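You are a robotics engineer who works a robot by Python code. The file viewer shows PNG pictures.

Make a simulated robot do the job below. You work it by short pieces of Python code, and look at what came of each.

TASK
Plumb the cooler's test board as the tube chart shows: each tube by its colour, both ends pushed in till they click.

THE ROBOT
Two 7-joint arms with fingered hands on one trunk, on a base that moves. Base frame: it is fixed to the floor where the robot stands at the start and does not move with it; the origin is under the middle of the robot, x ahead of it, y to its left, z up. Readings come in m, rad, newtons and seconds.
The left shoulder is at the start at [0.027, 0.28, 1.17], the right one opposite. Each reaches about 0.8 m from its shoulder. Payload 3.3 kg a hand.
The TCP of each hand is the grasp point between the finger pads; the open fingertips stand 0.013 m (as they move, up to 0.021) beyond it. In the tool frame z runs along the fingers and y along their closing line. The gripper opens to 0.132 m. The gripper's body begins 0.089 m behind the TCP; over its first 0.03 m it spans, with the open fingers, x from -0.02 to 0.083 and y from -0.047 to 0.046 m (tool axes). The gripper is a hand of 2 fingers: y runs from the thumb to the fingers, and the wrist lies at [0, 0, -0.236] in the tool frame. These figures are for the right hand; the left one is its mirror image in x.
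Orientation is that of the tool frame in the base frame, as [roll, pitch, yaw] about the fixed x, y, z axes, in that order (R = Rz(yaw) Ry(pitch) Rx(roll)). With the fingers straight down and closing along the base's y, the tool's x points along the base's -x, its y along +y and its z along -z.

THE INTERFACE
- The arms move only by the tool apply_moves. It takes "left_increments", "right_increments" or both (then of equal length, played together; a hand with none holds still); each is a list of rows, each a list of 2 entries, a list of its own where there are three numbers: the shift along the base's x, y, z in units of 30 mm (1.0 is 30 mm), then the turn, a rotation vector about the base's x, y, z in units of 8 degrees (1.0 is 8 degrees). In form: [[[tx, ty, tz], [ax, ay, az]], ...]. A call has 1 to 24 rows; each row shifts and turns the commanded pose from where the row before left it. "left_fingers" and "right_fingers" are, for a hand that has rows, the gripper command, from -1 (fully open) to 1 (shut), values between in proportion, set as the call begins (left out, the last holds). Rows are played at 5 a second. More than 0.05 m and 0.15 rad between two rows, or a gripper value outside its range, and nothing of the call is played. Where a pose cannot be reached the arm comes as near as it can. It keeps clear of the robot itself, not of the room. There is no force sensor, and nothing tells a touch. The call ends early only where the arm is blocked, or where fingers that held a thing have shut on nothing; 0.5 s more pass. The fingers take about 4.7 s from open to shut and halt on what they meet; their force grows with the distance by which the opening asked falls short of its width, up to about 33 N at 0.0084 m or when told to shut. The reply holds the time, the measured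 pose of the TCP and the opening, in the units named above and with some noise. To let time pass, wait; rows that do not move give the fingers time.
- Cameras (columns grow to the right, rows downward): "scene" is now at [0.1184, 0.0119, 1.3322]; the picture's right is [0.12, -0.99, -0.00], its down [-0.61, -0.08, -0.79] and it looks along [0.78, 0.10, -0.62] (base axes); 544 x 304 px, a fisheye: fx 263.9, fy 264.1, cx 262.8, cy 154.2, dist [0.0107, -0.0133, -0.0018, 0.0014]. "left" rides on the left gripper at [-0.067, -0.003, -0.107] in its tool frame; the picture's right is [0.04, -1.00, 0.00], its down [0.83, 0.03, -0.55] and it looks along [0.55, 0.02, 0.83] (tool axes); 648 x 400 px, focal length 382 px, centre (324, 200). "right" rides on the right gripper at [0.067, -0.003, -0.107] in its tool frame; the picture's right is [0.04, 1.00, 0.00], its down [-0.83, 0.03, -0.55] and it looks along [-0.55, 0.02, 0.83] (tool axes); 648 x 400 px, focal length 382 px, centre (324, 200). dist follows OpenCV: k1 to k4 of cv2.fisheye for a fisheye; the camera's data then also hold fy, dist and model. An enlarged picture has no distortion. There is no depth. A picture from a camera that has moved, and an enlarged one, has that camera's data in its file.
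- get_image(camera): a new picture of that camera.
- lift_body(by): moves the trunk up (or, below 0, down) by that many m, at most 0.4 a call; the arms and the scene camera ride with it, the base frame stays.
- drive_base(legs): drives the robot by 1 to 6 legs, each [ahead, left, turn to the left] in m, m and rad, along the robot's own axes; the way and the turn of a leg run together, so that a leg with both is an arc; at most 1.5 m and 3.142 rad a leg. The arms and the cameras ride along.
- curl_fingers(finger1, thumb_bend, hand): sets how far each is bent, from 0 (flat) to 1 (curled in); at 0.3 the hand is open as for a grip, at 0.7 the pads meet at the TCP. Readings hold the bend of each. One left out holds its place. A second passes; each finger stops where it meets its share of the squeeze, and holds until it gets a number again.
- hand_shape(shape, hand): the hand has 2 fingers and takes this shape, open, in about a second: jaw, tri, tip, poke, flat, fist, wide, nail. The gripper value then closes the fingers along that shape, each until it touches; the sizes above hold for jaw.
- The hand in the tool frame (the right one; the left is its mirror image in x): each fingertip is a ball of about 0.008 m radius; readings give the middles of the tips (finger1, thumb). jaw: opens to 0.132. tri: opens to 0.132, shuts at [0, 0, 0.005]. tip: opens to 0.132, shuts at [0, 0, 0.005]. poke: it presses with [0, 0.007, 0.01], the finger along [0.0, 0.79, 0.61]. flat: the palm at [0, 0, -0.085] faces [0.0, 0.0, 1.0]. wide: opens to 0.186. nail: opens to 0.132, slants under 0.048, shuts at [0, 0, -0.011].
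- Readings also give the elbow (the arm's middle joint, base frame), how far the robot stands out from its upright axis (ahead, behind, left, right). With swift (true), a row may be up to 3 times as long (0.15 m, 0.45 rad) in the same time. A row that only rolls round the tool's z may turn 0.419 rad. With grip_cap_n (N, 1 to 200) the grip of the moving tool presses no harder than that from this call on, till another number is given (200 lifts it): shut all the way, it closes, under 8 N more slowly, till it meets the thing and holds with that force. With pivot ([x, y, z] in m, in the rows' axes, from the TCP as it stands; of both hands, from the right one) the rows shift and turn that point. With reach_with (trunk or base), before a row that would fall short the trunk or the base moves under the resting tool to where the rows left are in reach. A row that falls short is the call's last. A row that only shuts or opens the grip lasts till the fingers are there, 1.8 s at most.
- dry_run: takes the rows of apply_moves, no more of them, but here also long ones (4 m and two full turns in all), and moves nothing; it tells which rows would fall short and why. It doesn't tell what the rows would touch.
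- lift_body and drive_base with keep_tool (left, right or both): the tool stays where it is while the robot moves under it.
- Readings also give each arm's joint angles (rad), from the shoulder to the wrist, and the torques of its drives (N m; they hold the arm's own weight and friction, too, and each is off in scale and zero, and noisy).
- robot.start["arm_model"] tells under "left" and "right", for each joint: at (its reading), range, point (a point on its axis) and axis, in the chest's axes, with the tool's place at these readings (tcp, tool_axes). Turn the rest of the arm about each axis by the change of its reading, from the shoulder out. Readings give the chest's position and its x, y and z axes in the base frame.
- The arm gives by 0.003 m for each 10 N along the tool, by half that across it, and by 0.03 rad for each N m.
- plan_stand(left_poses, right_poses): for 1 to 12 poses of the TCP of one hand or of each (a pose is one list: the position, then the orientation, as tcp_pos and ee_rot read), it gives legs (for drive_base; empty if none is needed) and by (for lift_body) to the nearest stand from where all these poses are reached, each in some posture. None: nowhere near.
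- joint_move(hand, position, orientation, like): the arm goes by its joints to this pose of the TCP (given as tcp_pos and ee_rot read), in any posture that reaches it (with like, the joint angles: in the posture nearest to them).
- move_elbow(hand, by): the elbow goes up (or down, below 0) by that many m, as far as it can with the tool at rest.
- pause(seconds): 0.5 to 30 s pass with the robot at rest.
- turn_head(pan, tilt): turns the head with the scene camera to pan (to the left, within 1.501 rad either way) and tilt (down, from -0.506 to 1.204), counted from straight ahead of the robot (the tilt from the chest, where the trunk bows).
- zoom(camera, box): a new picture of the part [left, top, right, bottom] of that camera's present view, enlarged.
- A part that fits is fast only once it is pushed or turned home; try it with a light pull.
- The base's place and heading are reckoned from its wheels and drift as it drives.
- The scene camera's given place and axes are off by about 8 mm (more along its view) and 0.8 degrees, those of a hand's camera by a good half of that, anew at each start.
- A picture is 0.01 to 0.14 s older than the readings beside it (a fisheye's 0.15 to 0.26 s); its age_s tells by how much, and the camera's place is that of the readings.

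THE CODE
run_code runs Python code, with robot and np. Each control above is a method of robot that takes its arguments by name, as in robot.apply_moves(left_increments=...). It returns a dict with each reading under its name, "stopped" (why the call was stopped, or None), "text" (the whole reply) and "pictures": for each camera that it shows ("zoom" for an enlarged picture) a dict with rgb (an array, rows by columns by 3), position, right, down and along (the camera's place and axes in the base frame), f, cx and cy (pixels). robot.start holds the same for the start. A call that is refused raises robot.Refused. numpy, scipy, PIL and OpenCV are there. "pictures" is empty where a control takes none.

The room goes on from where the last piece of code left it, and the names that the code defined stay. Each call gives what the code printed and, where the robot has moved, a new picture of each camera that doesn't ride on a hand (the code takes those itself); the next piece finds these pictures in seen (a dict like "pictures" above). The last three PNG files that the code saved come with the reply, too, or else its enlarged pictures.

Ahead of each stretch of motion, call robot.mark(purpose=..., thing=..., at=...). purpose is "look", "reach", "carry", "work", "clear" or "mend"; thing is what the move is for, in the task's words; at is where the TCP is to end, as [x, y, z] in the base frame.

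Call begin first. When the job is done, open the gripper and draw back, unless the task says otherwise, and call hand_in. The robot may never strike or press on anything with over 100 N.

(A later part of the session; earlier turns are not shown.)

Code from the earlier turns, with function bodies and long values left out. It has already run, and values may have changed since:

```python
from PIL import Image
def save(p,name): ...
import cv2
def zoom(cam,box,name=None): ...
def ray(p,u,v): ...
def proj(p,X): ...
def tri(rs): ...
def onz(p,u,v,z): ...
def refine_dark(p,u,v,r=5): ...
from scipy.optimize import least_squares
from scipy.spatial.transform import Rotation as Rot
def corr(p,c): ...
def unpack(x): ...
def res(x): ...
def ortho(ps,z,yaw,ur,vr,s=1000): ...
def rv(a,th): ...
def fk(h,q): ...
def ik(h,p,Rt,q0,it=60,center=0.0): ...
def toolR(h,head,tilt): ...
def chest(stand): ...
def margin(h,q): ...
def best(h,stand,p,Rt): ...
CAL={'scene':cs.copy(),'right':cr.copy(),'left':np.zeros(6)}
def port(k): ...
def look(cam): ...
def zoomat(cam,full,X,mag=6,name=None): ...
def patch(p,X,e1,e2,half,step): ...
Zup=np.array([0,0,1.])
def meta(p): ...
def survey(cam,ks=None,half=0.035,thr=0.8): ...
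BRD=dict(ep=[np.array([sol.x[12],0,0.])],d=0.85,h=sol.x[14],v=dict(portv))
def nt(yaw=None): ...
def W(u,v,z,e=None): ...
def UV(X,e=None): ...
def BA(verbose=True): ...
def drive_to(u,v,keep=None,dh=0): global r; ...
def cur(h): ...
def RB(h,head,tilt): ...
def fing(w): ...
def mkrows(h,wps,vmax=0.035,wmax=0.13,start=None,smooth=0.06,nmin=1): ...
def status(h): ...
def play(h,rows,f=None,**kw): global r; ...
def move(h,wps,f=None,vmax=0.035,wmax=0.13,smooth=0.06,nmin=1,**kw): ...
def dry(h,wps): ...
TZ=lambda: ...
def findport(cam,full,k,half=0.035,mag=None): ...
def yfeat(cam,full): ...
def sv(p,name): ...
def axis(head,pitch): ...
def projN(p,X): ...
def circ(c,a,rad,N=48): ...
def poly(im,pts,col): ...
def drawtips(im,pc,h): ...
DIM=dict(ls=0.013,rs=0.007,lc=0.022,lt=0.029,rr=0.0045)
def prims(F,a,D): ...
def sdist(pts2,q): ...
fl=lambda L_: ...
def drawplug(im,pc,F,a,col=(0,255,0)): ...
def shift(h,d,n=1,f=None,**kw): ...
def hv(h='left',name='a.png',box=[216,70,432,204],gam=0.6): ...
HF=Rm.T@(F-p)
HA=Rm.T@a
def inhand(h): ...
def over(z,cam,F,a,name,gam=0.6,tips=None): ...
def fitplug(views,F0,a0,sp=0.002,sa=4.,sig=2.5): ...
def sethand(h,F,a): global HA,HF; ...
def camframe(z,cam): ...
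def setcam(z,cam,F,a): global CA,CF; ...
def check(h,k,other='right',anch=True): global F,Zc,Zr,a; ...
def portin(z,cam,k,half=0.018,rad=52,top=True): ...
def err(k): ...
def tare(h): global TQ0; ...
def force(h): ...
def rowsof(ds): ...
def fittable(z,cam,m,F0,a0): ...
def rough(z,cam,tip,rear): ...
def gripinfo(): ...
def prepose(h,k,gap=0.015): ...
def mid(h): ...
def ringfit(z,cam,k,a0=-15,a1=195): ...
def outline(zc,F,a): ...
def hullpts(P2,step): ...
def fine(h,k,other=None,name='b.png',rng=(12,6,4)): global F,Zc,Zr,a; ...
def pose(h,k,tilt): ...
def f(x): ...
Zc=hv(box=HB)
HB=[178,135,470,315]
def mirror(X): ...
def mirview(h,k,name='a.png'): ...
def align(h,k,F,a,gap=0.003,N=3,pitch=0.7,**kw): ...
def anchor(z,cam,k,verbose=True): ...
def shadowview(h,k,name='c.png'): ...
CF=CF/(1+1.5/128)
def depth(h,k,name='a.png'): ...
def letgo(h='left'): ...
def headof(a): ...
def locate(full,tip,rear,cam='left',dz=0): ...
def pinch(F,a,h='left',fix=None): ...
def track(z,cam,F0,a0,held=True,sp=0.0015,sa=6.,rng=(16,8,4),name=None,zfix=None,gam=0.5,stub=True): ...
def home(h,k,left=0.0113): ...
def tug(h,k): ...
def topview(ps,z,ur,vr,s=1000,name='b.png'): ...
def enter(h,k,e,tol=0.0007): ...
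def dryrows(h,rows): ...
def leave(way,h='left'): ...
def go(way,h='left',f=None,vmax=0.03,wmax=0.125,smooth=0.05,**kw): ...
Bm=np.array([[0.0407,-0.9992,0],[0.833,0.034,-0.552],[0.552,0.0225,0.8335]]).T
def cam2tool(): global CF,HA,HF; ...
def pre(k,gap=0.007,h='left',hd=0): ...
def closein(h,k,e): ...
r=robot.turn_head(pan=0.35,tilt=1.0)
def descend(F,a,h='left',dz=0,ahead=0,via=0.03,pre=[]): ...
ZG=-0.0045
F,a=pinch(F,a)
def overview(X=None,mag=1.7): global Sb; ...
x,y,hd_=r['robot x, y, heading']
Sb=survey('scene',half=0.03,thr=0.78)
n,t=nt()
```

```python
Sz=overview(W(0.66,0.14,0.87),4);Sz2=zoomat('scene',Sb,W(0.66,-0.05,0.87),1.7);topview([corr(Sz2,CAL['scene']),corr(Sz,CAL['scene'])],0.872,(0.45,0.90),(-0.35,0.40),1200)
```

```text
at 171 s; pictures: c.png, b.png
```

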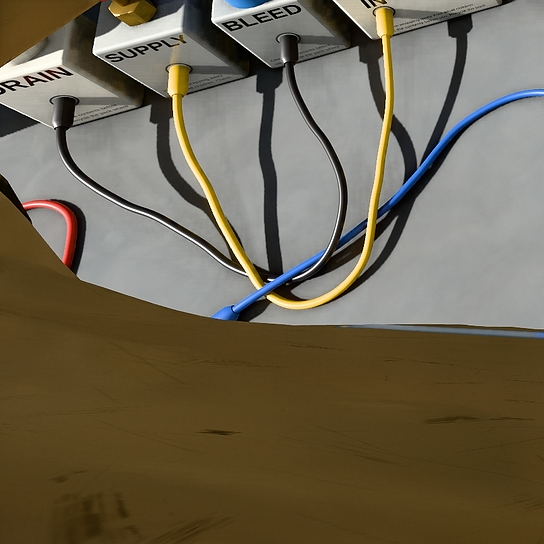

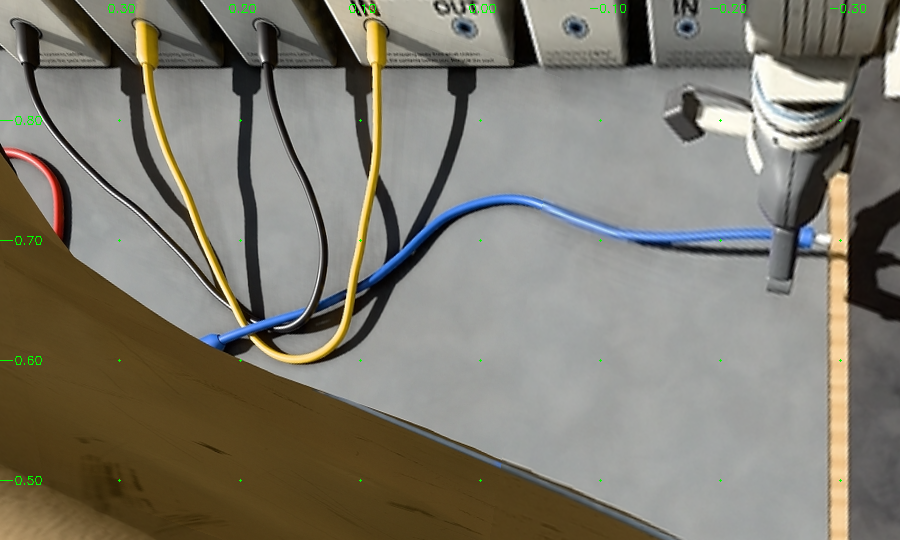

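```python
ok=go([(W(0.69,-0.29,0.955),RB('left',-92,10)),(W(0.71,-0.35,1.02),RB('left',-85,22))],vmax=0.013,wmax=0.08);force('left')
Sz=overview(W(0.66,0.10,0.87),3.3);hv(box=HB)
```

```text
t 175.2 stopped None left uvz [ 0.7112 -0.35    1.0178] head -85.2 tilt 21.8 roll -0.1 gap 0.0067 q [1.321, 0.463, -1.508, 1.504, -1.115, -0.29, 0.117] tq [15.6, -0.8, 4.74, 0.43, 0.52, -0.03, -0.07] tips [[-0.0006, 0.0101, -0.011], [0.0001, -0.0144, -0.0124]] chest [0.2273, -0.2194, 1.3892]
force u,v,z [-0.1  0.5  3.4]
at 175 s; pictures: scene, c.png, a.png
```

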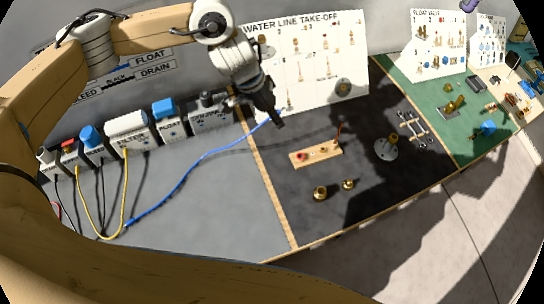

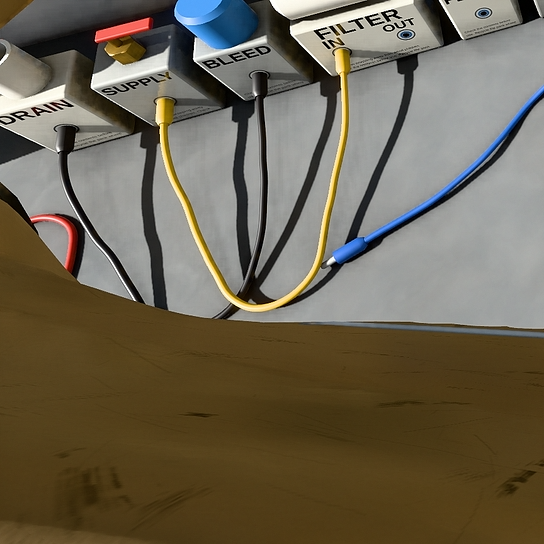

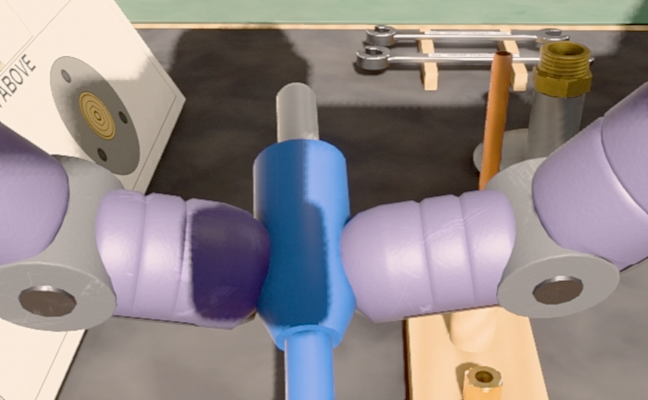

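```python
ok=go([(W(0.69,-0.42,1.12),RB('left',-75,32))],vmax=0.018,wmax=0.08)
Sz=overview(W(0.68,-0.05,0.87),2);save(Sz,'a.png')
z=zoom('left',HB);o,B=camframe(z,'left');CA=np.array([0.04,0.86,0.51]);CA/=np.linalg.norm(CA);F,a,ql=track(z,'left',o+B@CF,B@CA,rng=(20,8,4),name='b.png');setcam(z,'left',F,a);cam2tool();print(ql)
Sb=survey('scene',ks=['fout','float','sin','sout'],half=0.02,thr=0.78);s=BA(False);n,t=nt()
ok=ok and go([(W(0.72,-0.30,1.03),RB('left',-45,15)),(W(0.765,-0.248,0.93),RB('left',-5,0)),(W(0.785,-0.243,0.897),RB('left',1,-1))],vmax=0.022,wmax=0.1)
overview(W(0.68,-0.05,0.87),2)
```

```text
t 177.2 stopped None left uvz [ 0.6905 -0.4189  1.1222] head -75.1 tilt 31.9 roll -0.2 gap 0.0067 q [1.452, 0.346, -1.381, 1.604, -1.236, -0.412, 0.49] tq [15.2, -1.37, 4.66, 0.15, 0.68, -0.19, -0.05] tips [[-0.0006, 0.0101, -0.011], [0.0001, -0.0148, -0.0116]] chest [0.227, -0.2197, 1.3892]
[ 0.0159 -0.0019 -0.0115] [ 0.9992 -0.0119 -0.0421]
0.704
scene [('fout', 0.93), ('float', 0.92), ('sin', 0.87), ('sout', 0.86)]
chi2 44.3 n 192 max 0.9 h 0.9024 +- 0.0017 ep [-0.2528  0.0151  0.0064] [0.003  0.0013 0.0026]
t 182.2 stopped None left uvz [ 0.7854 -0.2443  0.8948] head 1.3 tilt -0.8 roll -0.1 gap 0.0068 q [1.236, 0.232, -1.775, 0.668, -1.145, 0.019, 1.168] tq [15.38, -0.35, 1.9, -0.43, 0.04, -0.07, 0.02] tips [[-0.0006, 0.0101, -0.011], [0.0001, -0.0148, -0.0116]] chest [0.227, -0.2188, 1.3875]
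at 183 s; pictures: scene, a.png, b.png, c.png
```

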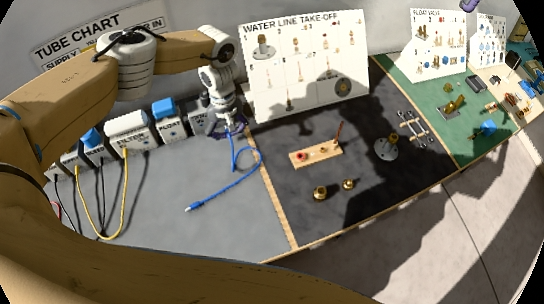

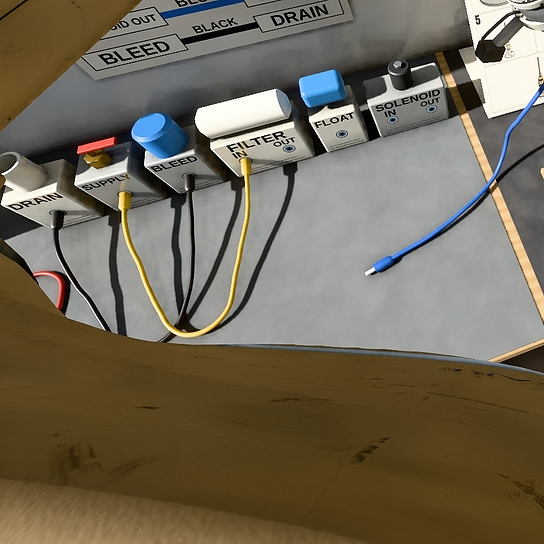

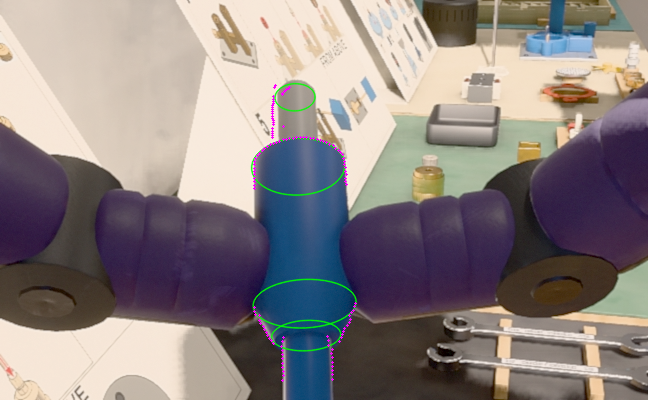

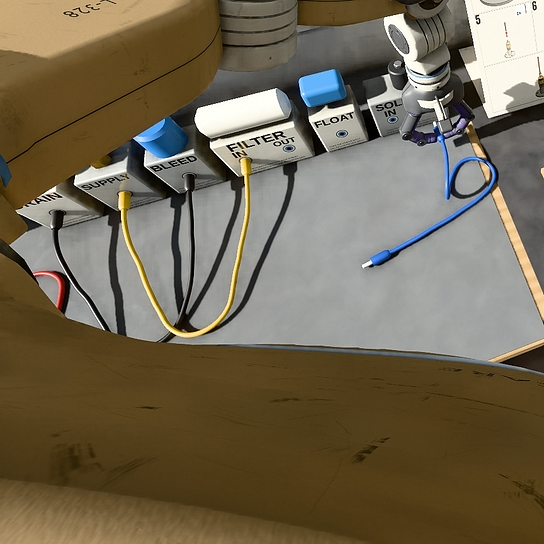

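```python
Lb=survey('left',ks=['sin','sout'],half=0.02,thr=0.7);s=BA(False);n,t=nt();sv(Lb,'a.png')
z=zoom('left',HB);o,B=camframe(z,'left');F,a,ql=track(z,'left',o+B@CF,B@CA,rng=(20,8,4),name='b.png');setcam(z,'left',F,a);cam2tool();print(err('sout'),headof(a),np.degrees(a[2]),ql)
print(dryrows('left',rowsof([n*0.01]*6)))
```

```text
left [('sin', 0.4), ('sout', 0.86)]
chi2 44.3 n 194 max 0.9 h 0.9023 +- 0.0017 ep [-0.2527  0.0152  0.0065] [0.003  0.0011 0.0026]
[ 0.0149 -0.0017 -0.0107] [0.999  0.003  0.0465]
[-0.033   0.0031  0.0032] 1.0211300454111623 -3.3429316660881416 0.9253731343283582
True
at 183 s; pictures: scene, a.png, b.png
```

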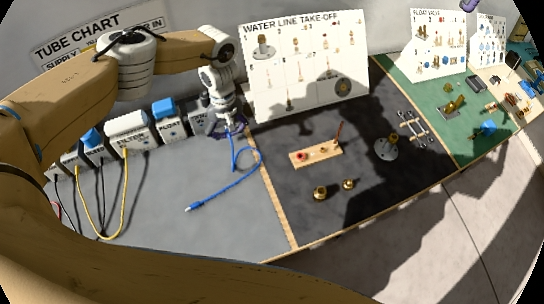

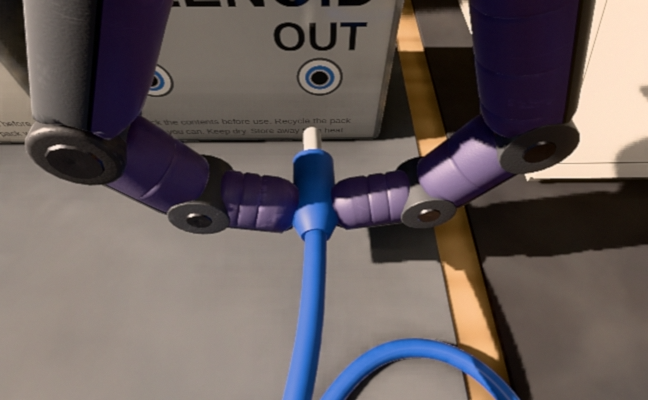

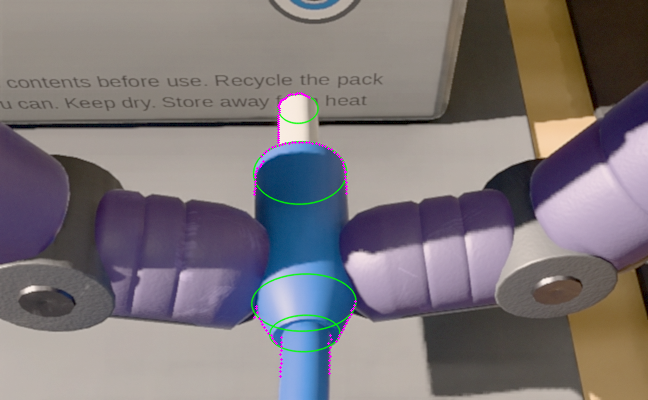

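```python
align('left','sout',F,a,0.004,N=4,pitch=0.0);e=fine('left','sout',rng=(16,8,4));shadowview('left','sout')
```

```text
t 184.1 stopped None left uvz [ 0.8166 -0.2487  0.8901] head -0.0 tilt 2.2 roll 0.1 gap 0.0069 q [1.222, 0.066, -1.99, 0.305, -1.059, 0.251, 1.068] tq [16.08, -1.28, 0.53, -1.52, 0.11, -0.11, 0.04] tips [[-0.0005, 0.0087, -0.0106], [0.0001, -0.0148, -0.0116]] chest [0.227, -0.2188, 1.3875]
anchor left [-0.0004  0.0008  0.0002] 0.99 0.00898
tip-port [-0.0037 -0.0018 -0.0012] head -0.9 pitch -0.5 q 0.81 CF [0.0035 0.012  0.1277] CA [0.0251 0.8032 0.5952]
shadow slope 0.513 z at v=0 -5.02 mm; mean [17.2  13.84] 21
at 184 s; pictures: scene, b.png, c.png
```

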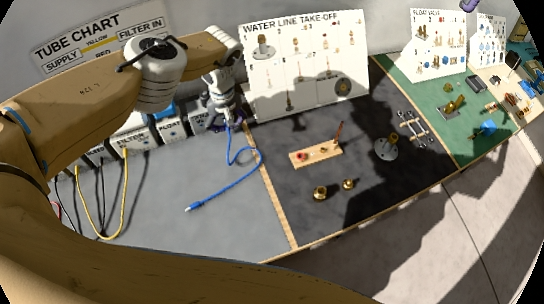

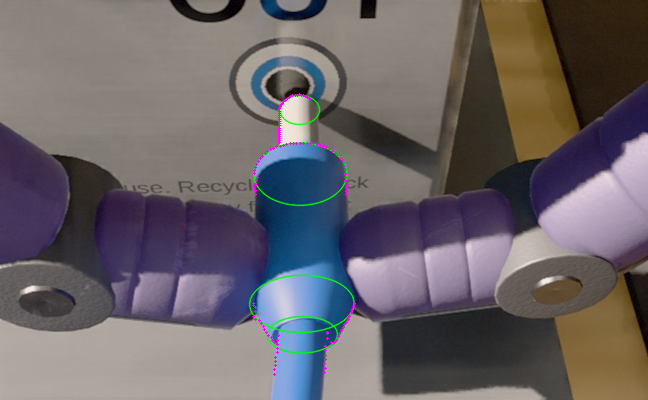

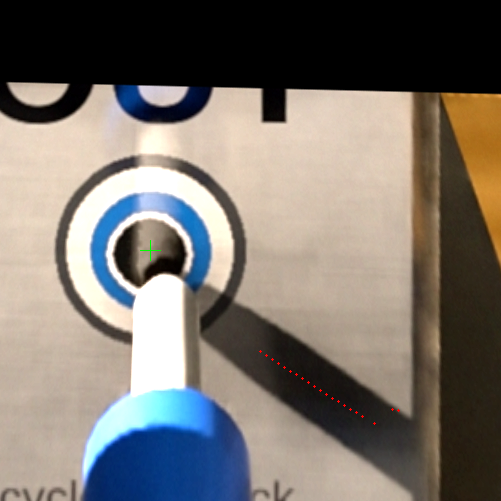

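```python
def shadowview(h,k,name='c.png',xmax=440):
    n,t=nt();zc=corr(Zc,CAL[h]);pt=patch(zc,port(k)-t*0.010,-t,-Zup,0.025,0.0001);g=cv2.GaussianBlur(pt.astype(np.float32).mean(2),(0,0),2);cs_=[]
    v=(255*np.clip(pt/np.percentile(pt,75)*0.75,0,1)).astype(np.uint8);zs=None
    for x in range(260,370,5):
        yc=int(250+(x-150)*0.7);lo=max(0,yc-80);col=np.gradient(g[lo:yc+80,x])
        sc_=[(-col[i]+col[i+w],i+w/2,min(-col[i],col[i+w])) for w in range(70,82) for i in range(len(col)-w)]
        b=max(sc_)
        if b[2]>0.5:cs_.append((x,lo+b[1]));cv2.circle(v,(x,int(lo+b[1])),1,(255,0,0),-1)
    if len(cs_)>4:
        c=np.array(cs_);y=np.median((c[:,1]-250)*0.1+0.69*(347-c[:,0])*0.1);zs=13.7-y+710*err(k)[1];print('z by shadow %.2f mm'%zs,len(c))
    cv2.drawMarker(v,(150,250),(0,255,0));Image.fromarray(v).save(name);return zs
zs=shadowview('left','sout');CF=CF*(1+(e[2]*1000-zs)/0.72/140);e=fine('left','sout');shadowview('left','sout')
print(robot.dry_run(left_increments=rowsof([n*0.005]*7))['text'])
print(r['chest position'],r['trunk travel left (down, up)'])
```

```text
z by shadow -3.58 mm 22
anchor left [-0.0004  0.0008  0.0002] 0.99 0.00898
tip-port [-0.0016 -0.0018 -0.0031] head -0.9 pitch 0.4 q 0.8 CF [0.0036 0.0124 0.1307] CA [0.0253 0.8118 0.5834]
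z by shadow -3.58 mm 22
left hand would fall short: row 6, 7 (row 6: joint 3 at its end (1 is at the shoulder); short by 0.004 m and 0.0 rad; another posture of the arm reaches the last pose; with reach_with the robot looks for a place from which the rows are in reach)
left fingertips at the last pose, as now bent (base frame): [[0.774, -0.457, 0.902], [0.779, -0.433, 0.903]]
[0.227, -0.2188, 1.3875] [-0.67, 0.09]
at 184 s; pictures: scene, b.png, c.png
```

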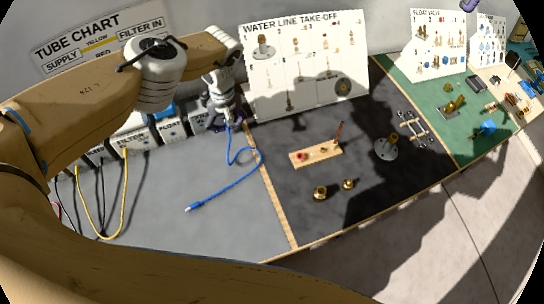

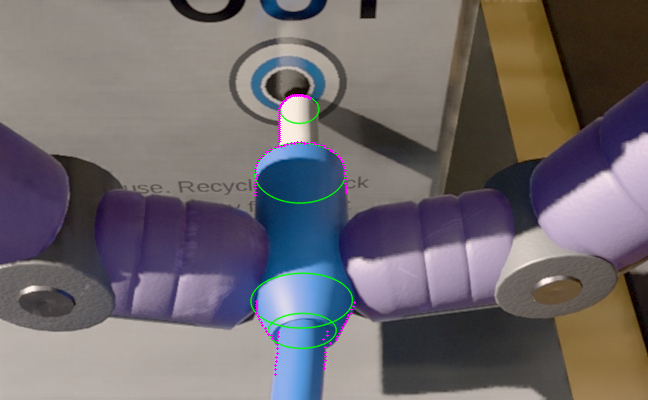

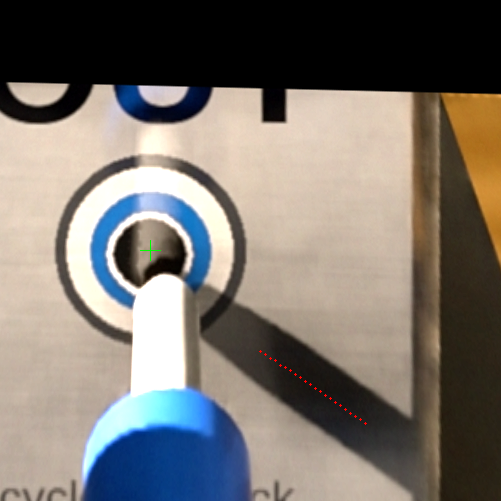

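```python
CF=CF*(1+0.3/0.72/140)
play('left',rowsof([-n*0.002+Zup*0.0012+t*0.0008,-n*0.002+Zup*0.0014+t*0.0008]))
r=robot.lift_body(by=-0.05,keep_tool='left');status('left')
e=fine('left','sout');print(dryrows('left',rowsof([n*0.005]*8)))
```

```text
t 185.7 stopped None left uvz [ 0.8112 -0.2446  0.8936] head -0.0 tilt 2.2 roll 0.1 gap 0.0069 q [1.241, 0.18, -1.861, 0.532, -1.087, 0.082, 1.107] tq [16.56, -0.49, 1.22, -1.3, -0.02, 0.05, -0.03] tips [[-0.0005, 0.0087, -0.0106], [0.0001, -0.0148, -0.0116]] chest [0.228, -0.2192, 1.3897]
t 187.1 stopped None left uvz [ 0.8104 -0.2425  0.8957] head 0.1 tilt 2.3 roll 0.2 gap 0.0069 q [1.36, 0.319, -1.799, 0.852, -1.196, -0.003, 1.239] tq [15.63, -1.14, 2.05, -0.81, 0.13, 0.03, -0.04] tips [[-0.0005, 0.0087, -0.0106], [0.0001, -0.0148, -0.0116]] chest [0.2287, -0.2202, 1.3379]
anchor left [ 0.0011 -0.0003  0.0006] 1.0 0.00884
tip-port [-0.0076  0.003   0.0017] head -0.6 pitch 1.2 q 0.86 CF [0.0036 0.0126 0.1311] CA [0.0283 0.8199 0.5718]
True
at 187 s; pictures: scene, b.png
```

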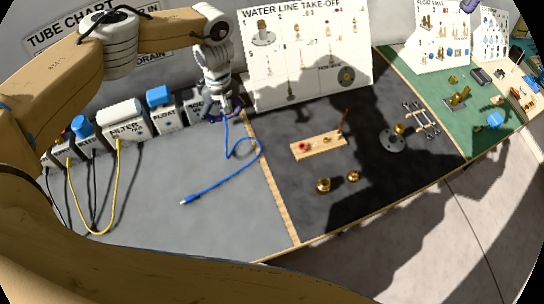

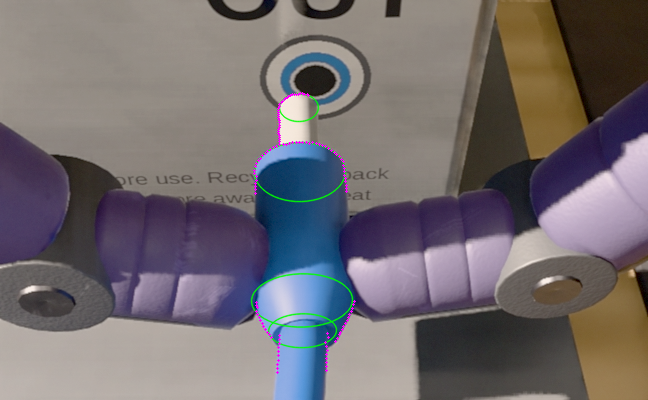

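```python
THING='blue tube end into SOLENOID OUT'
e=closein('left','sout',e)
```

```text
t 188.2 stopped None left uvz [ 0.8145 -0.2474  0.8934] head -0.0 tilt 2.2 roll 0.2 gap 0.0069 q [1.354, 0.278, -1.82, 0.757, -1.185, 0.037, 1.197] tq [16.49, -0.35, 2.14, -0.64, 0.12, -0.13, 0.05] tips [[-0.0005, 0.0087, -0.0106], [0.0001, -0.0148, -0.0116]] chest [0.2287, -0.2203, 1.338]
anchor left [ 0.0005 -0.0003 -0.0005] 0.98 0.0089
tip-port [-0.0022 -0.0007 -0.0013] head -0.9 pitch 0.8 q 0.82 CF [0.0036 0.0125 0.131 ] CA [0.0246 0.817  0.5762]
z by shadow -1.54 mm 21
at 188 s; pictures: scene, b.png, c.png
```

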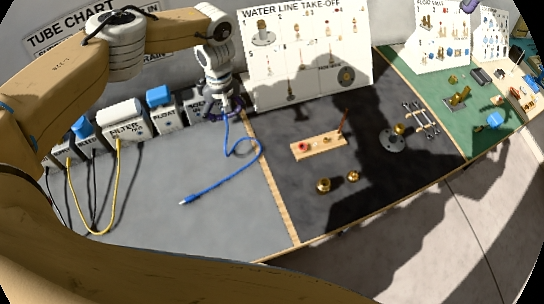

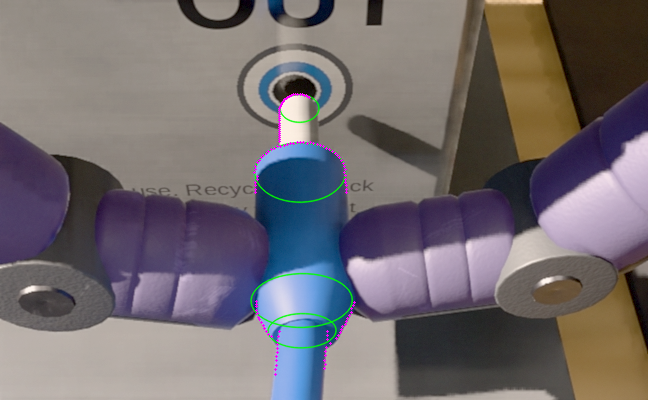

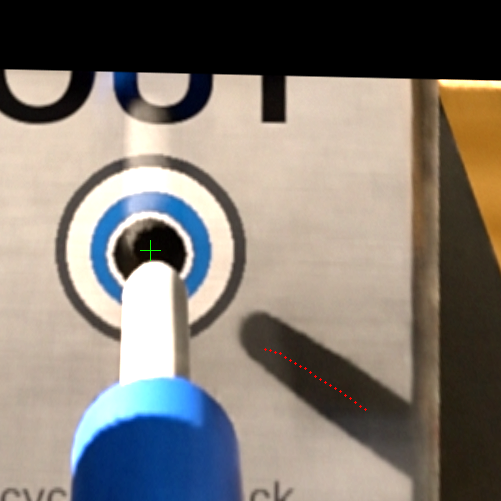

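```python
enter('left','sout',e)
```

```text
t 189.4 stopped None left uvz [ 0.8162 -0.2461  0.893 ] head -0.0 tilt 2.2 roll 0.2 gap 0.0069 q [1.356, 0.272, -1.824, 0.742, -1.185, 0.044, 1.189] tq [16.93, -1.02, 1.87, -1.02, 0.02, -0.03, 0.0] tips [[-0.0005, 0.0087, -0.0106], [0.0001, -0.0148, -0.0116]] chest [0.2287, -0.2202, 1.338]
anchor left [-0.0004  0.0005  0.0005] 0.99 0.00898
tip-port [-0.0005 -0.0008 -0.0006] head -0.8 pitch 0.7 q 0.82 CF [0.0036 0.0125 0.131 ] CA [0.0262 0.8155 0.5782]
t 189.9 stopped None left uvz [ 0.8164 -0.2461  0.893 ] head -0.0 tilt 2.2 roll 0.2 gap 0.0069 q [1.356, 0.272, -1.824, 0.742, -1.183, 0.044, 1.189] tq [16.34, -0.32, 2.05, -0.8, 0.06, -0.05, -0.02] tips [[-0.0005, 0.0087, -0.0106], [0.0001, -0.0148, -0.0116]] chest [0.2287, -0.2202, 1.338]
anchor left [-0.0004  0.0004  0.0004] 1.0 0.00898
tip-port [-0.0004 -0.0007 -0.0005] head -0.7 pitch 0.7 q 0.85 CF [0.0036 0.0125 0.1309] CA [0.0278 0.8155 0.578 ]
t 190.5 stopped None left uvz [ 0.8163 -0.245   0.8927] head 0.1 tilt 2.3 roll 0.2 gap 0.007 q [1.356, 0.281, -1.82, 0.756, -1.185, 0.038, 1.194] tq [16.42, -1.25, 2.06, -1.11, 0.09, 0.02, -0.03] tips [[-0.0005, 0.0087, -0.0106], [0.0001, -0.0148, -0.0116]] chest [0.2288, -0.2201, 1.338]
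anchor left [ 0.0004 -0.0009  0.0001] 0.99 0.0089
tip-port [-0.0007  0.0006 -0.0005] head -1.0 pitch 0.4 q 0.84 CF [0.0039 0.0125 0.1309] CA [0.0232 0.8124 0.5826]
t 191.2 stopped None left uvz [ 0.8176 -0.2478  0.892 ] head -0.0 tilt 2.2 roll 0.2 gap 0.0072 q [1.356, 0.272, -1.822, 0.744, -1.185, 0.044, 1.19] tq [16.82, -0.95, 1.83, -1.1, -0.02, -0.04, 0.0] tips [[0.0002, 0.0088, -0.0121], [-0.0006, -0.0154, -0.011]] chest [0.2287, -0.2202, 1.338]
anchor left [ 0.0003 -0.0012  0.0008] 1.0 0.00891
tip-port [-0.0013 -0.0008 -0.0004] head -1.0 pitch 0.6 q 0.82 CF [0.0041 0.0123 0.1308] CA [0.0239 0.8145 0.5796]
t 191.8 stopped None left uvz [ 0.8163 -0.2458  0.8935] head 0.1 tilt 2.2 roll 0.1 gap 0.0072 q [1.358, 0.279, -1.82, 0.754, -1.187, 0.038, 1.192] tq [16.85, -1.36, 1.86, -1.04, 0.14, 0.04, -0.04] tips [[0.0002, 0.0088, -0.0121], [-0.0006, -0.0154, -0.011]] chest [0.2288, -0.2201, 1.338]
anchor left [ 0.0001 -0.0003 -0.0003] 0.99 0.00893
tip-port [-0.0008  0.0009 -0.0001] head -0.9 pitch 0.3 q 0.79 CF [0.0041 0.0123 0.1308] CA [0.0237 0.8117 0.5836]
not centred
at 192 s; pictures: scene, b.png
```

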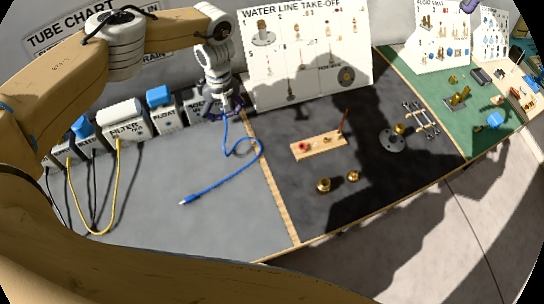

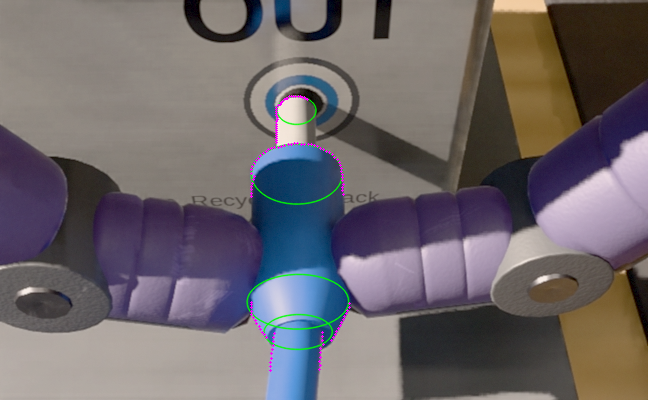

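```python
robot.mark(purpose='work',thing=THING,at=(cur('left')[0]+n*0.016).tolist())
tare('left');play('left',rowsof([n*0.0008-t*0.0002,n*0.0018,n*0.0022]));f=force('left');depth('left','sout')
```

```text
t 192.6 stopped None left uvz [ 0.8211 -0.2458  0.8937] head -0.0 tilt 2.2 roll 0.1 gap 0.0072 q [1.358, 0.262, -1.834, 0.703, -1.183, 0.065, 1.166] tq [17.24, -0.24, 1.73, -1.07, 0.09, -0.37, 0.0] tips [[0.0002, 0.0088, -0.0121], [-0.0006, -0.0154, -0.011]] chest [0.2285, -0.2204, 1.338]
force u,v,z [1.3 0.8 0.4]
sleeve front - port (if no slip) [-0.0114  0.0006  0.0002]
at 193 s; pictures: scene, a.png
```

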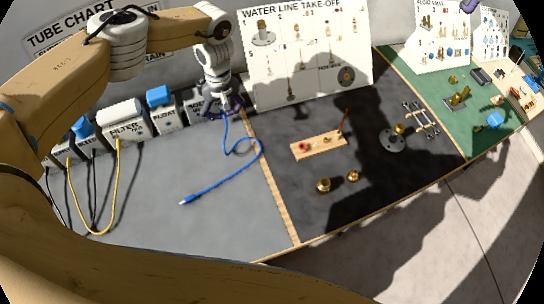

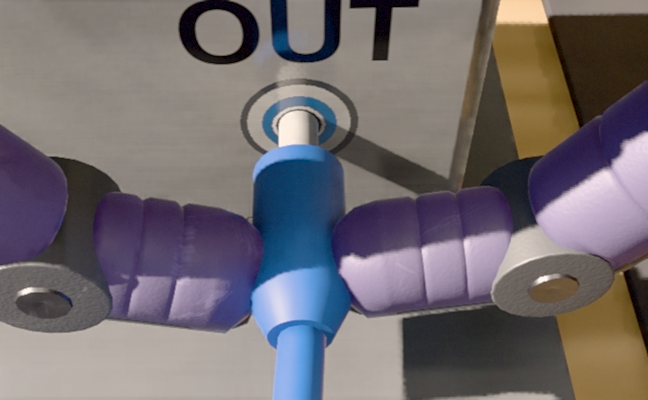

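```python
def home(h,k,left=0.0113,cap=22):
    n,t=nt();d=left+0.0075
    play(h,rowsof([n*d/6]*6),f=1.0,grip_cap_n=cap);f=force(h);depth(h,k);hv(h,name='b.png',box=[280,215,388,282],gam=0.45)
    return f
def tug(h,k):
    n,t=nt();play(h,rowsof([-n*0.0041]*3));f=force(h);depth(h,k);hv(h,name='c.png',box=[280,215,388,282],gam=0.45)
home('left','sout',0.0114,20);tug('left','sout')
```

```text
t 194.2 stopped None left uvz [ 0.8349 -0.2465  0.8934] head 0.0 tilt 2.1 roll 0.0 gap 0.0062 q [1.347, 0.119, -1.991, 0.384, -1.157, 0.283, 1.058] tq [22.78, 2.62, -1.26, -6.26, 3.21, -2.55, -0.04] tips [[0.0001, 0.0079, -0.0124], [-0.0006, -0.0154, -0.011]] chest [0.2249, -0.2169, 1.3384]
force u,v,z [15.5 -2.9 -0.3]
sleeve front - port (if no slip) [ 0.0023 -0.0005  0.0003]
t 195.2 stopped None left uvz [ 0.8316 -0.2469  0.8931] head 0.1 tilt 2.8 roll 0.1 gap 0.0061 q [1.354, 0.234, -1.831, 0.623, -1.187, 0.075, 1.119] tq [14.47, -2.91, 2.66, 1.26, -0.93, 1.41, 0.03] tips [[0.0001, 0.0079, -0.0124], [-0.0006, -0.0154, -0.011]] chest [0.2304, -0.218, 1.3387]
force u,v,z [-6.9  0.6  0.3]
sleeve front - port (if no slip) [-0.0013 -0.0001  0.0009]
at 195 s; pictures: scene, b.png, a.png, c.png
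```

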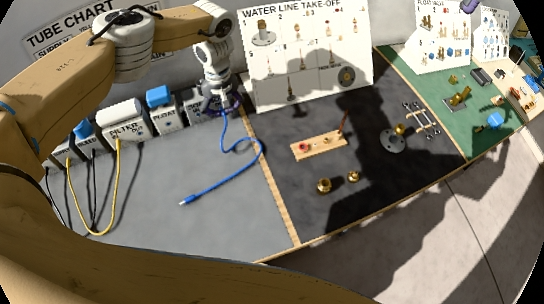

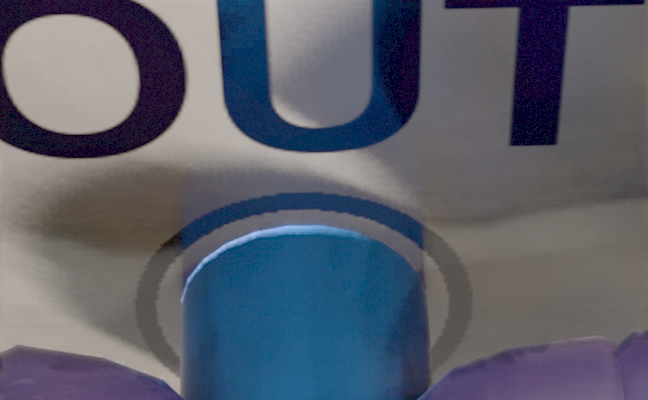

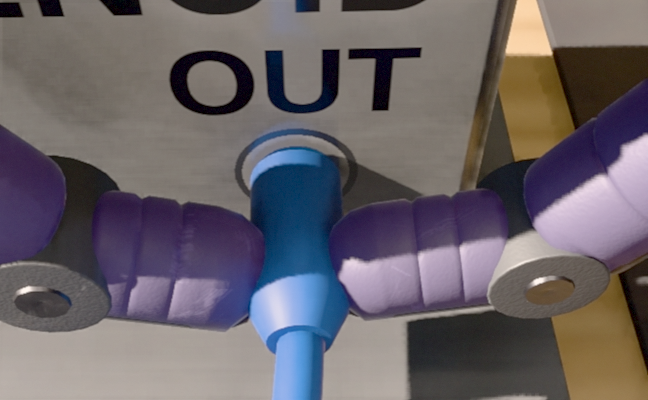

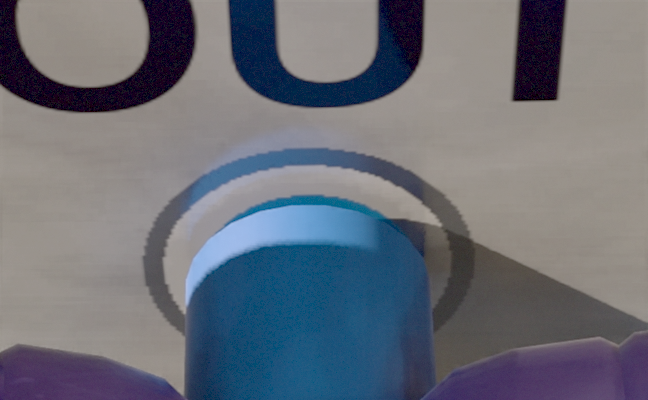

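```python
play('left',rowsof([-n*0.0025]));f=force('left');depth('left','sout');hv(name='c.png',box=[280,215,388,282],gam=0.45)
```

```text
t 195.8 stopped None left uvz [ 0.8268 -0.2463  0.8941] head 0.1 tilt 2.7 roll 0.1 gap 0.0058 q [1.354, 0.251, -1.815, 0.665, -1.192, 0.054, 1.136] tq [15.16, -1.52, 2.02, -0.45, -0.39, 0.49, 0.01] tips [[-0.0001, 0.0093, -0.011], [-0.0006, -0.0154, -0.011]] chest [0.2278, -0.2188, 1.3379]
force u,v,z [-2.4  0.8 -1.1]
sleeve front - port (if no slip) [-0.0062  0.0003  0.0017]
at 196 s; pictures: scene, a.png, c.png
```

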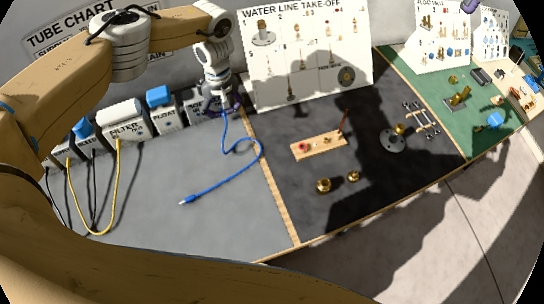

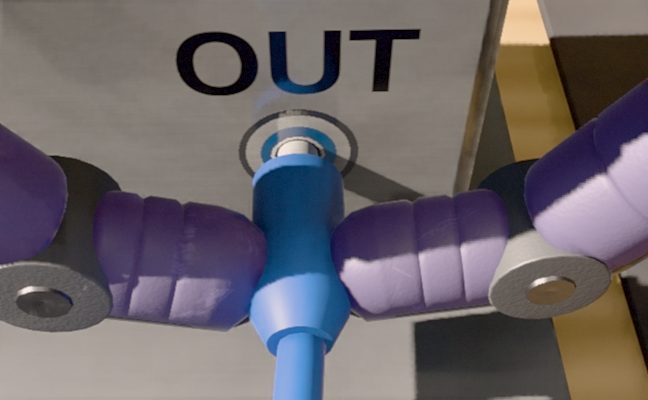

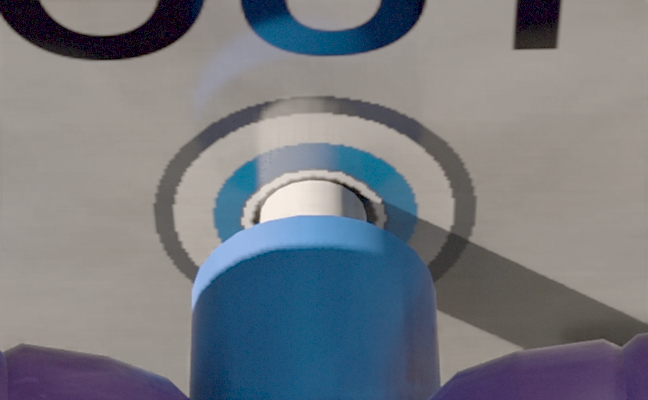

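```python
robot.mark(purpose='mend',thing=THING,at=(cur('left')[0]-n*0.012-Zup*0.003).tolist())
play('left',rowsof([n*0.0005,n*0.0003,n*0]),f=fing(0.019));hv(name='c.png',box=HB)
play('left',rowsof([-Zup*0.002-n*0.001+t*0.0005,-Zup*0.0015-n*0.0008+t*0.0005]))
play('left',rowsof([n*0]),f=1.0,grip_cap_n=14)
z=anchor(zoom('left',HB),'left','sout');F,a,ql=track(z,'left',port('sout')-n*0.006,n,held=False,stub=False,sp=0.002,zfix=BRD['h']-0.0002,name='b.png');setcam(z,'left',F,a);print(UV(F)-UV(port('sout')),headof(a),np.degrees(a[2]),CF,CA,ql);hv(box=HB)
```

```text
t 197.6 stopped None left uvz [ 0.8273 -0.2456  0.8948] head 0.0 tilt 2.6 roll 0.1 gap 0.0199 q [1.353, 0.243, -1.822, 0.641, -1.189, 0.066, 1.126] tq [16.83, -0.74, 2.11, -0.77, 0.33, -0.06, 0.02] tips [[0.0004, 0.017, -0.0111], [-0.0003, -0.0184, -0.0108]] chest [0.2274, -0.2186, 1.3379]
t 198.5 stopped None left uvz [ 0.8255 -0.2456  0.8883] head 0.2 tilt 2.6 roll 0.1 gap 0.0187 q [1.342, 0.248, -1.819, 0.654, -1.18, 0.054, 1.131] tq [16.68, -0.3, 1.66, -0.87, -0.08, -0.06, -0.03] tips [[0.0004, 0.017, -0.0111], [-0.0003, -0.0184, -0.0108]] chest [0.2274, -0.2187, 1.3379]
t 200.7 stopped None left uvz [ 0.8257 -0.2447  0.8891] head 0.2 tilt 2.6 roll 0.1 gap 0.0001 q [1.34, 0.253, -1.815, 0.663, -1.182, 0.051, 1.134] tq [20.03, 0.46, 1.86, -2.21, 0.27, -0.7, -0.04] tips [[0.001, 0.0026, -0.011], [0.0005, -0.0095, -0.0099]] chest [0.2273, -0.2189, 1.3378]
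anchor left [0.0003 0.0001 0.0001] 0.86 0.0089
[-0.0067  0.0015 -0.0003] 3.412284281623323 -2.8721310457309737 [0.0036 0.0155 0.1281] [0.0978 0.7704 0.63  ] 0.5705128205128205
at 201 s; pictures: scene, c.png, b.png, a.png
```

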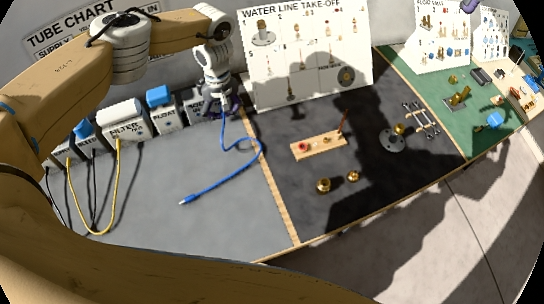

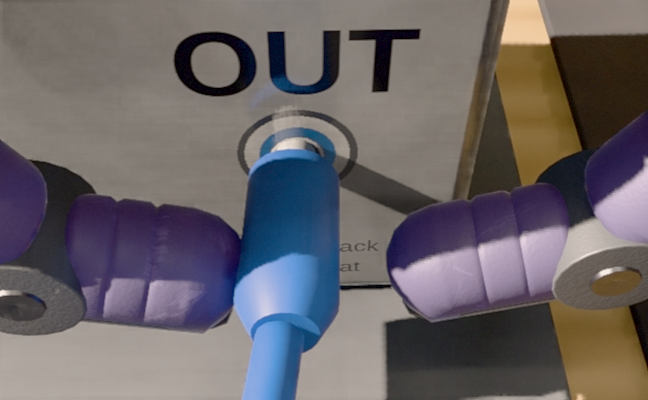

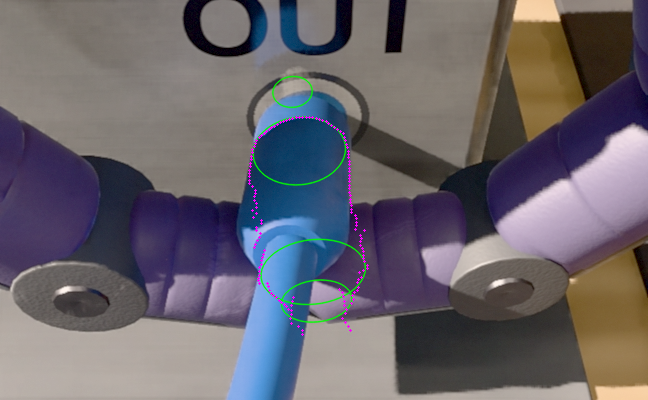

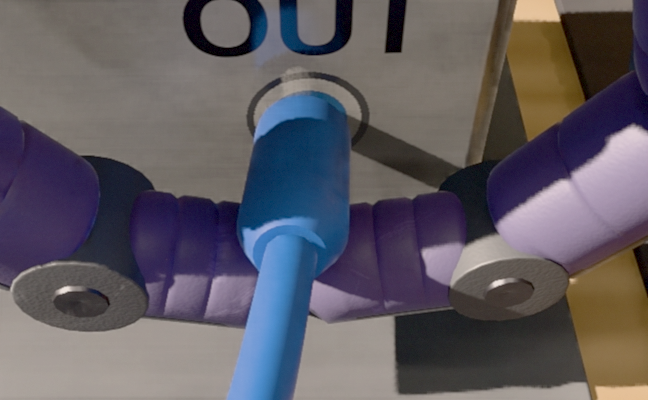

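```python
play('left',rowsof([n*0]),f=fing(0.026));z=anchor(hv(box=HB),'left','sout');Lb=look('left');sv(Lb,'b.png');overview(port('sout')-n*0.04,5)
```

```text
t 202.5 stopped None left uvz [ 0.8256 -0.2455  0.8892] head 0.0 tilt 2.6 roll 0.1 gap 0.0268 q [1.34, 0.246, -1.819, 0.649, -1.18, 0.056, 1.127] tq [16.45, -0.71, 1.68, -0.91, 0.02, -0.09, 0.0] tips [[0.0004, 0.0216, -0.0114], [-0.0009, -0.0204, -0.0112]] chest [0.2273, -0.2188, 1.3379]
anchor left [-0.0006 -0.0012  0.0005] 0.91 0.009
at 203 s; pictures: scene, a.png, b.png, c.png
```

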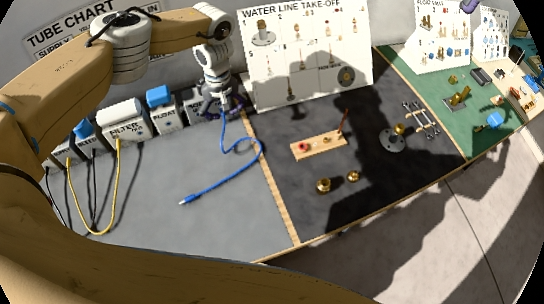

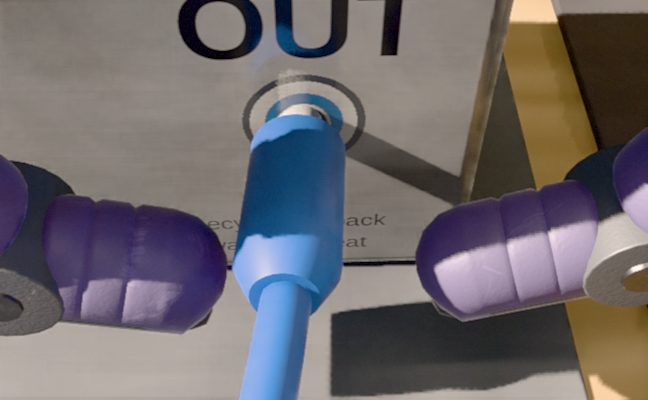

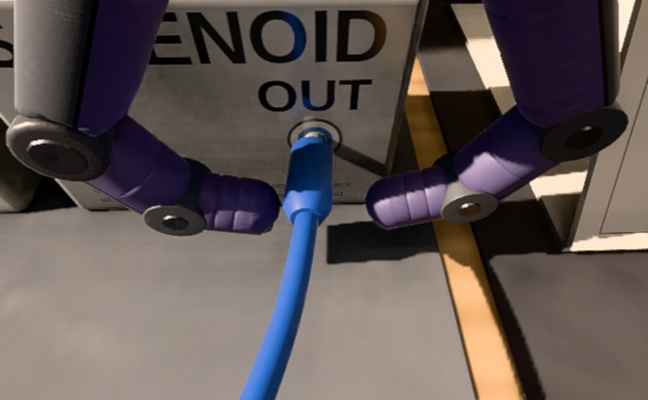

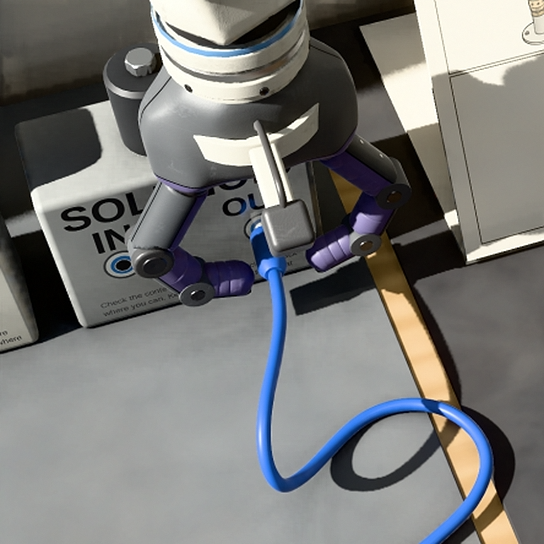

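```python
m={'sleeve':[(297,114),(251,143),(345,150),(268,120),(328,123),(233,258),(343,262),(245,302),(324,300)],'rear':[(284,273),(247,300),(321,298)],'junc':[(284,281),(257,303),(311,303)]}
zc=corr(z,CAL['left'])
def f(x):
    a=axis(x[3],x[4]);F=port('sout')+t*x[1]+Zup*x[2]-a*x[0];pr=prims(F,a,DIM)
    return np.r_[np.concatenate([sdist(projN(zc,pr[k]),fl(q)) for k,q in m.items()])/2,x[1]/0.0005,x[2]/0.0005]
s=least_squares(f,[0.006,0,0,-8,-7],x_scale=[.001]*3+[1,1]);print(s.x,s.fun.round(1))
a=axis(*s.x[3:]);F=port('sout')+t*s.x[1]+Zup*s.x[2]-a*s.x[0];setcam(z,'left',F,a)
def c2t(X):
    c=CAL['left'];B=Bm@Rot.from_rotvec(c[:3]).as_matrix();return np.array([-0.0672,-0.0026,-0.1067])+Bm@c[3:]+B@X
g=c2t(CF-CA*0.016);print('grip point in tool',g)
```

```text
[ 0.0085  0.0003  0.0008 -4.9293 -6.7523] [ 0.6  0.3 -0.1  1.   0.7  0.   1.   1.4 -0.2  0.3  0.2  0.5  0.2  1.4
  1.4  0.5  1.7]
grip point in tool [ 0.0002 -0.0032 -0.0169]
at 203 s; pictures: none, as the robot has not moved
```

```python
play('left',rowsof([Zup*0.003+t*0.001,Zup*0.0027+t*0.001]));z=anchor(hv(box=HB),'left','sout');setcam(z,'left',F,a);over(z,'left',F,a,'b.png');print('grip point in tool',c2t(CF-CA*0.016))
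```

```text
t 203.2 stopped None left uvz [ 0.8244 -0.2418  0.8963] head 0.2 tilt 2.7 roll 0.1 gap 0.0268 q [1.356, 0.29, -1.791, 0.737, -1.201, 0.019, 1.159] tq [16.35, -1.21, 2.01, -1.12, -0.07, 0.01, -0.05] tips [[0.0004, 0.0216, -0.0114], [-0.0009, -0.0204, -0.0112]] chest [0.2274, -0.2185, 1.3379]
anchor left [-0.     -0.0001 -0.0002] 0.91 0.00894
grip point in tool [ 0.0013 -0.0001 -0.0092]
at 203 s; pictures: scene, a.png, b.png
```

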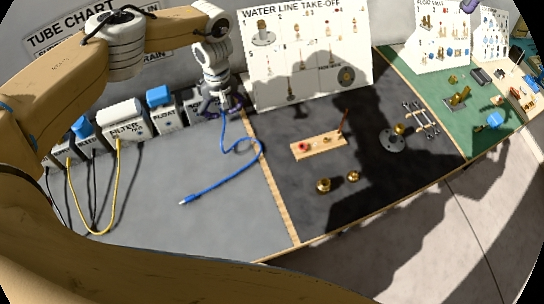

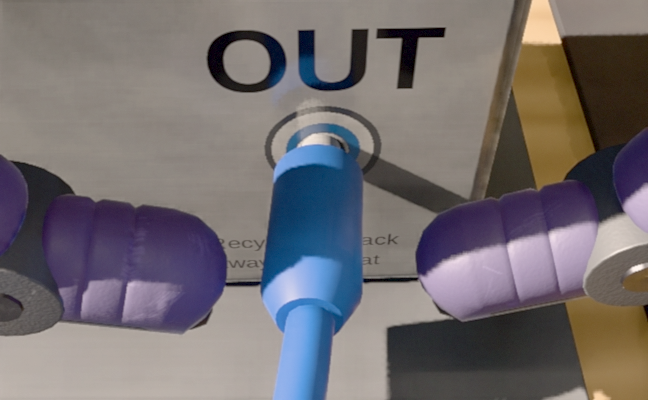

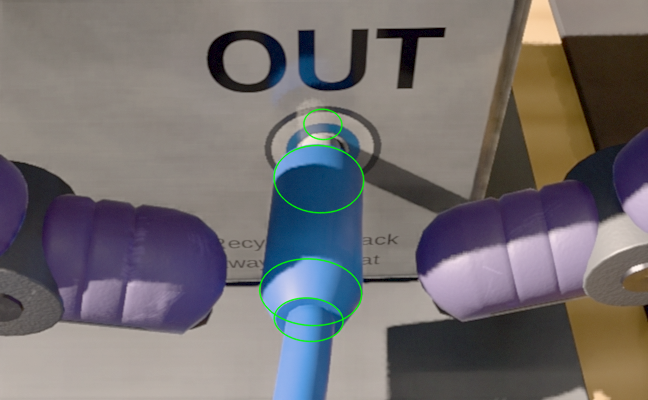

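```python
play('left',rowsof([n*0]),f=1.0,grip_cap_n=7)
z=anchor(hv(box=HB),'left','sout');F,a,ql=track(z,'left',F,a,stub=False,name='b.png');setcam(z,'left',F,a);print(UV(F)-UV(port('sout')),headof(a),np.degrees(a[2]),CF,CA,ql,c2t(CF-CA*0.016))
```

```text
t 204.6 stopped None left uvz [ 0.8246 -0.2428  0.8965] head 0.0 tilt 2.6 roll 0.1 gap 0.0109 q [1.354, 0.288, -1.791, 0.733, -1.201, 0.021, 1.157] tq [16.62, -0.28, 2.06, -0.57, -0.09, -0.06, -0.02] tips [[-0.0001, 0.0116, -0.0119], [0.0, -0.0154, -0.0117]] chest [0.2275, -0.2188, 1.3379]
anchor left [-0.0001  0.     -0.0002] 0.88 0.00895
[-0.0081  0.0011  0.002 ] -5.178246085100293 -6.772409248069488 [0.0009 0.0125 0.1321] [-0.0486  0.7276  0.6843] 0.9306930693069307 [ 0.0018 -0.0004 -0.0099]
at 205 s; pictures: scene, a.png, b.png
```

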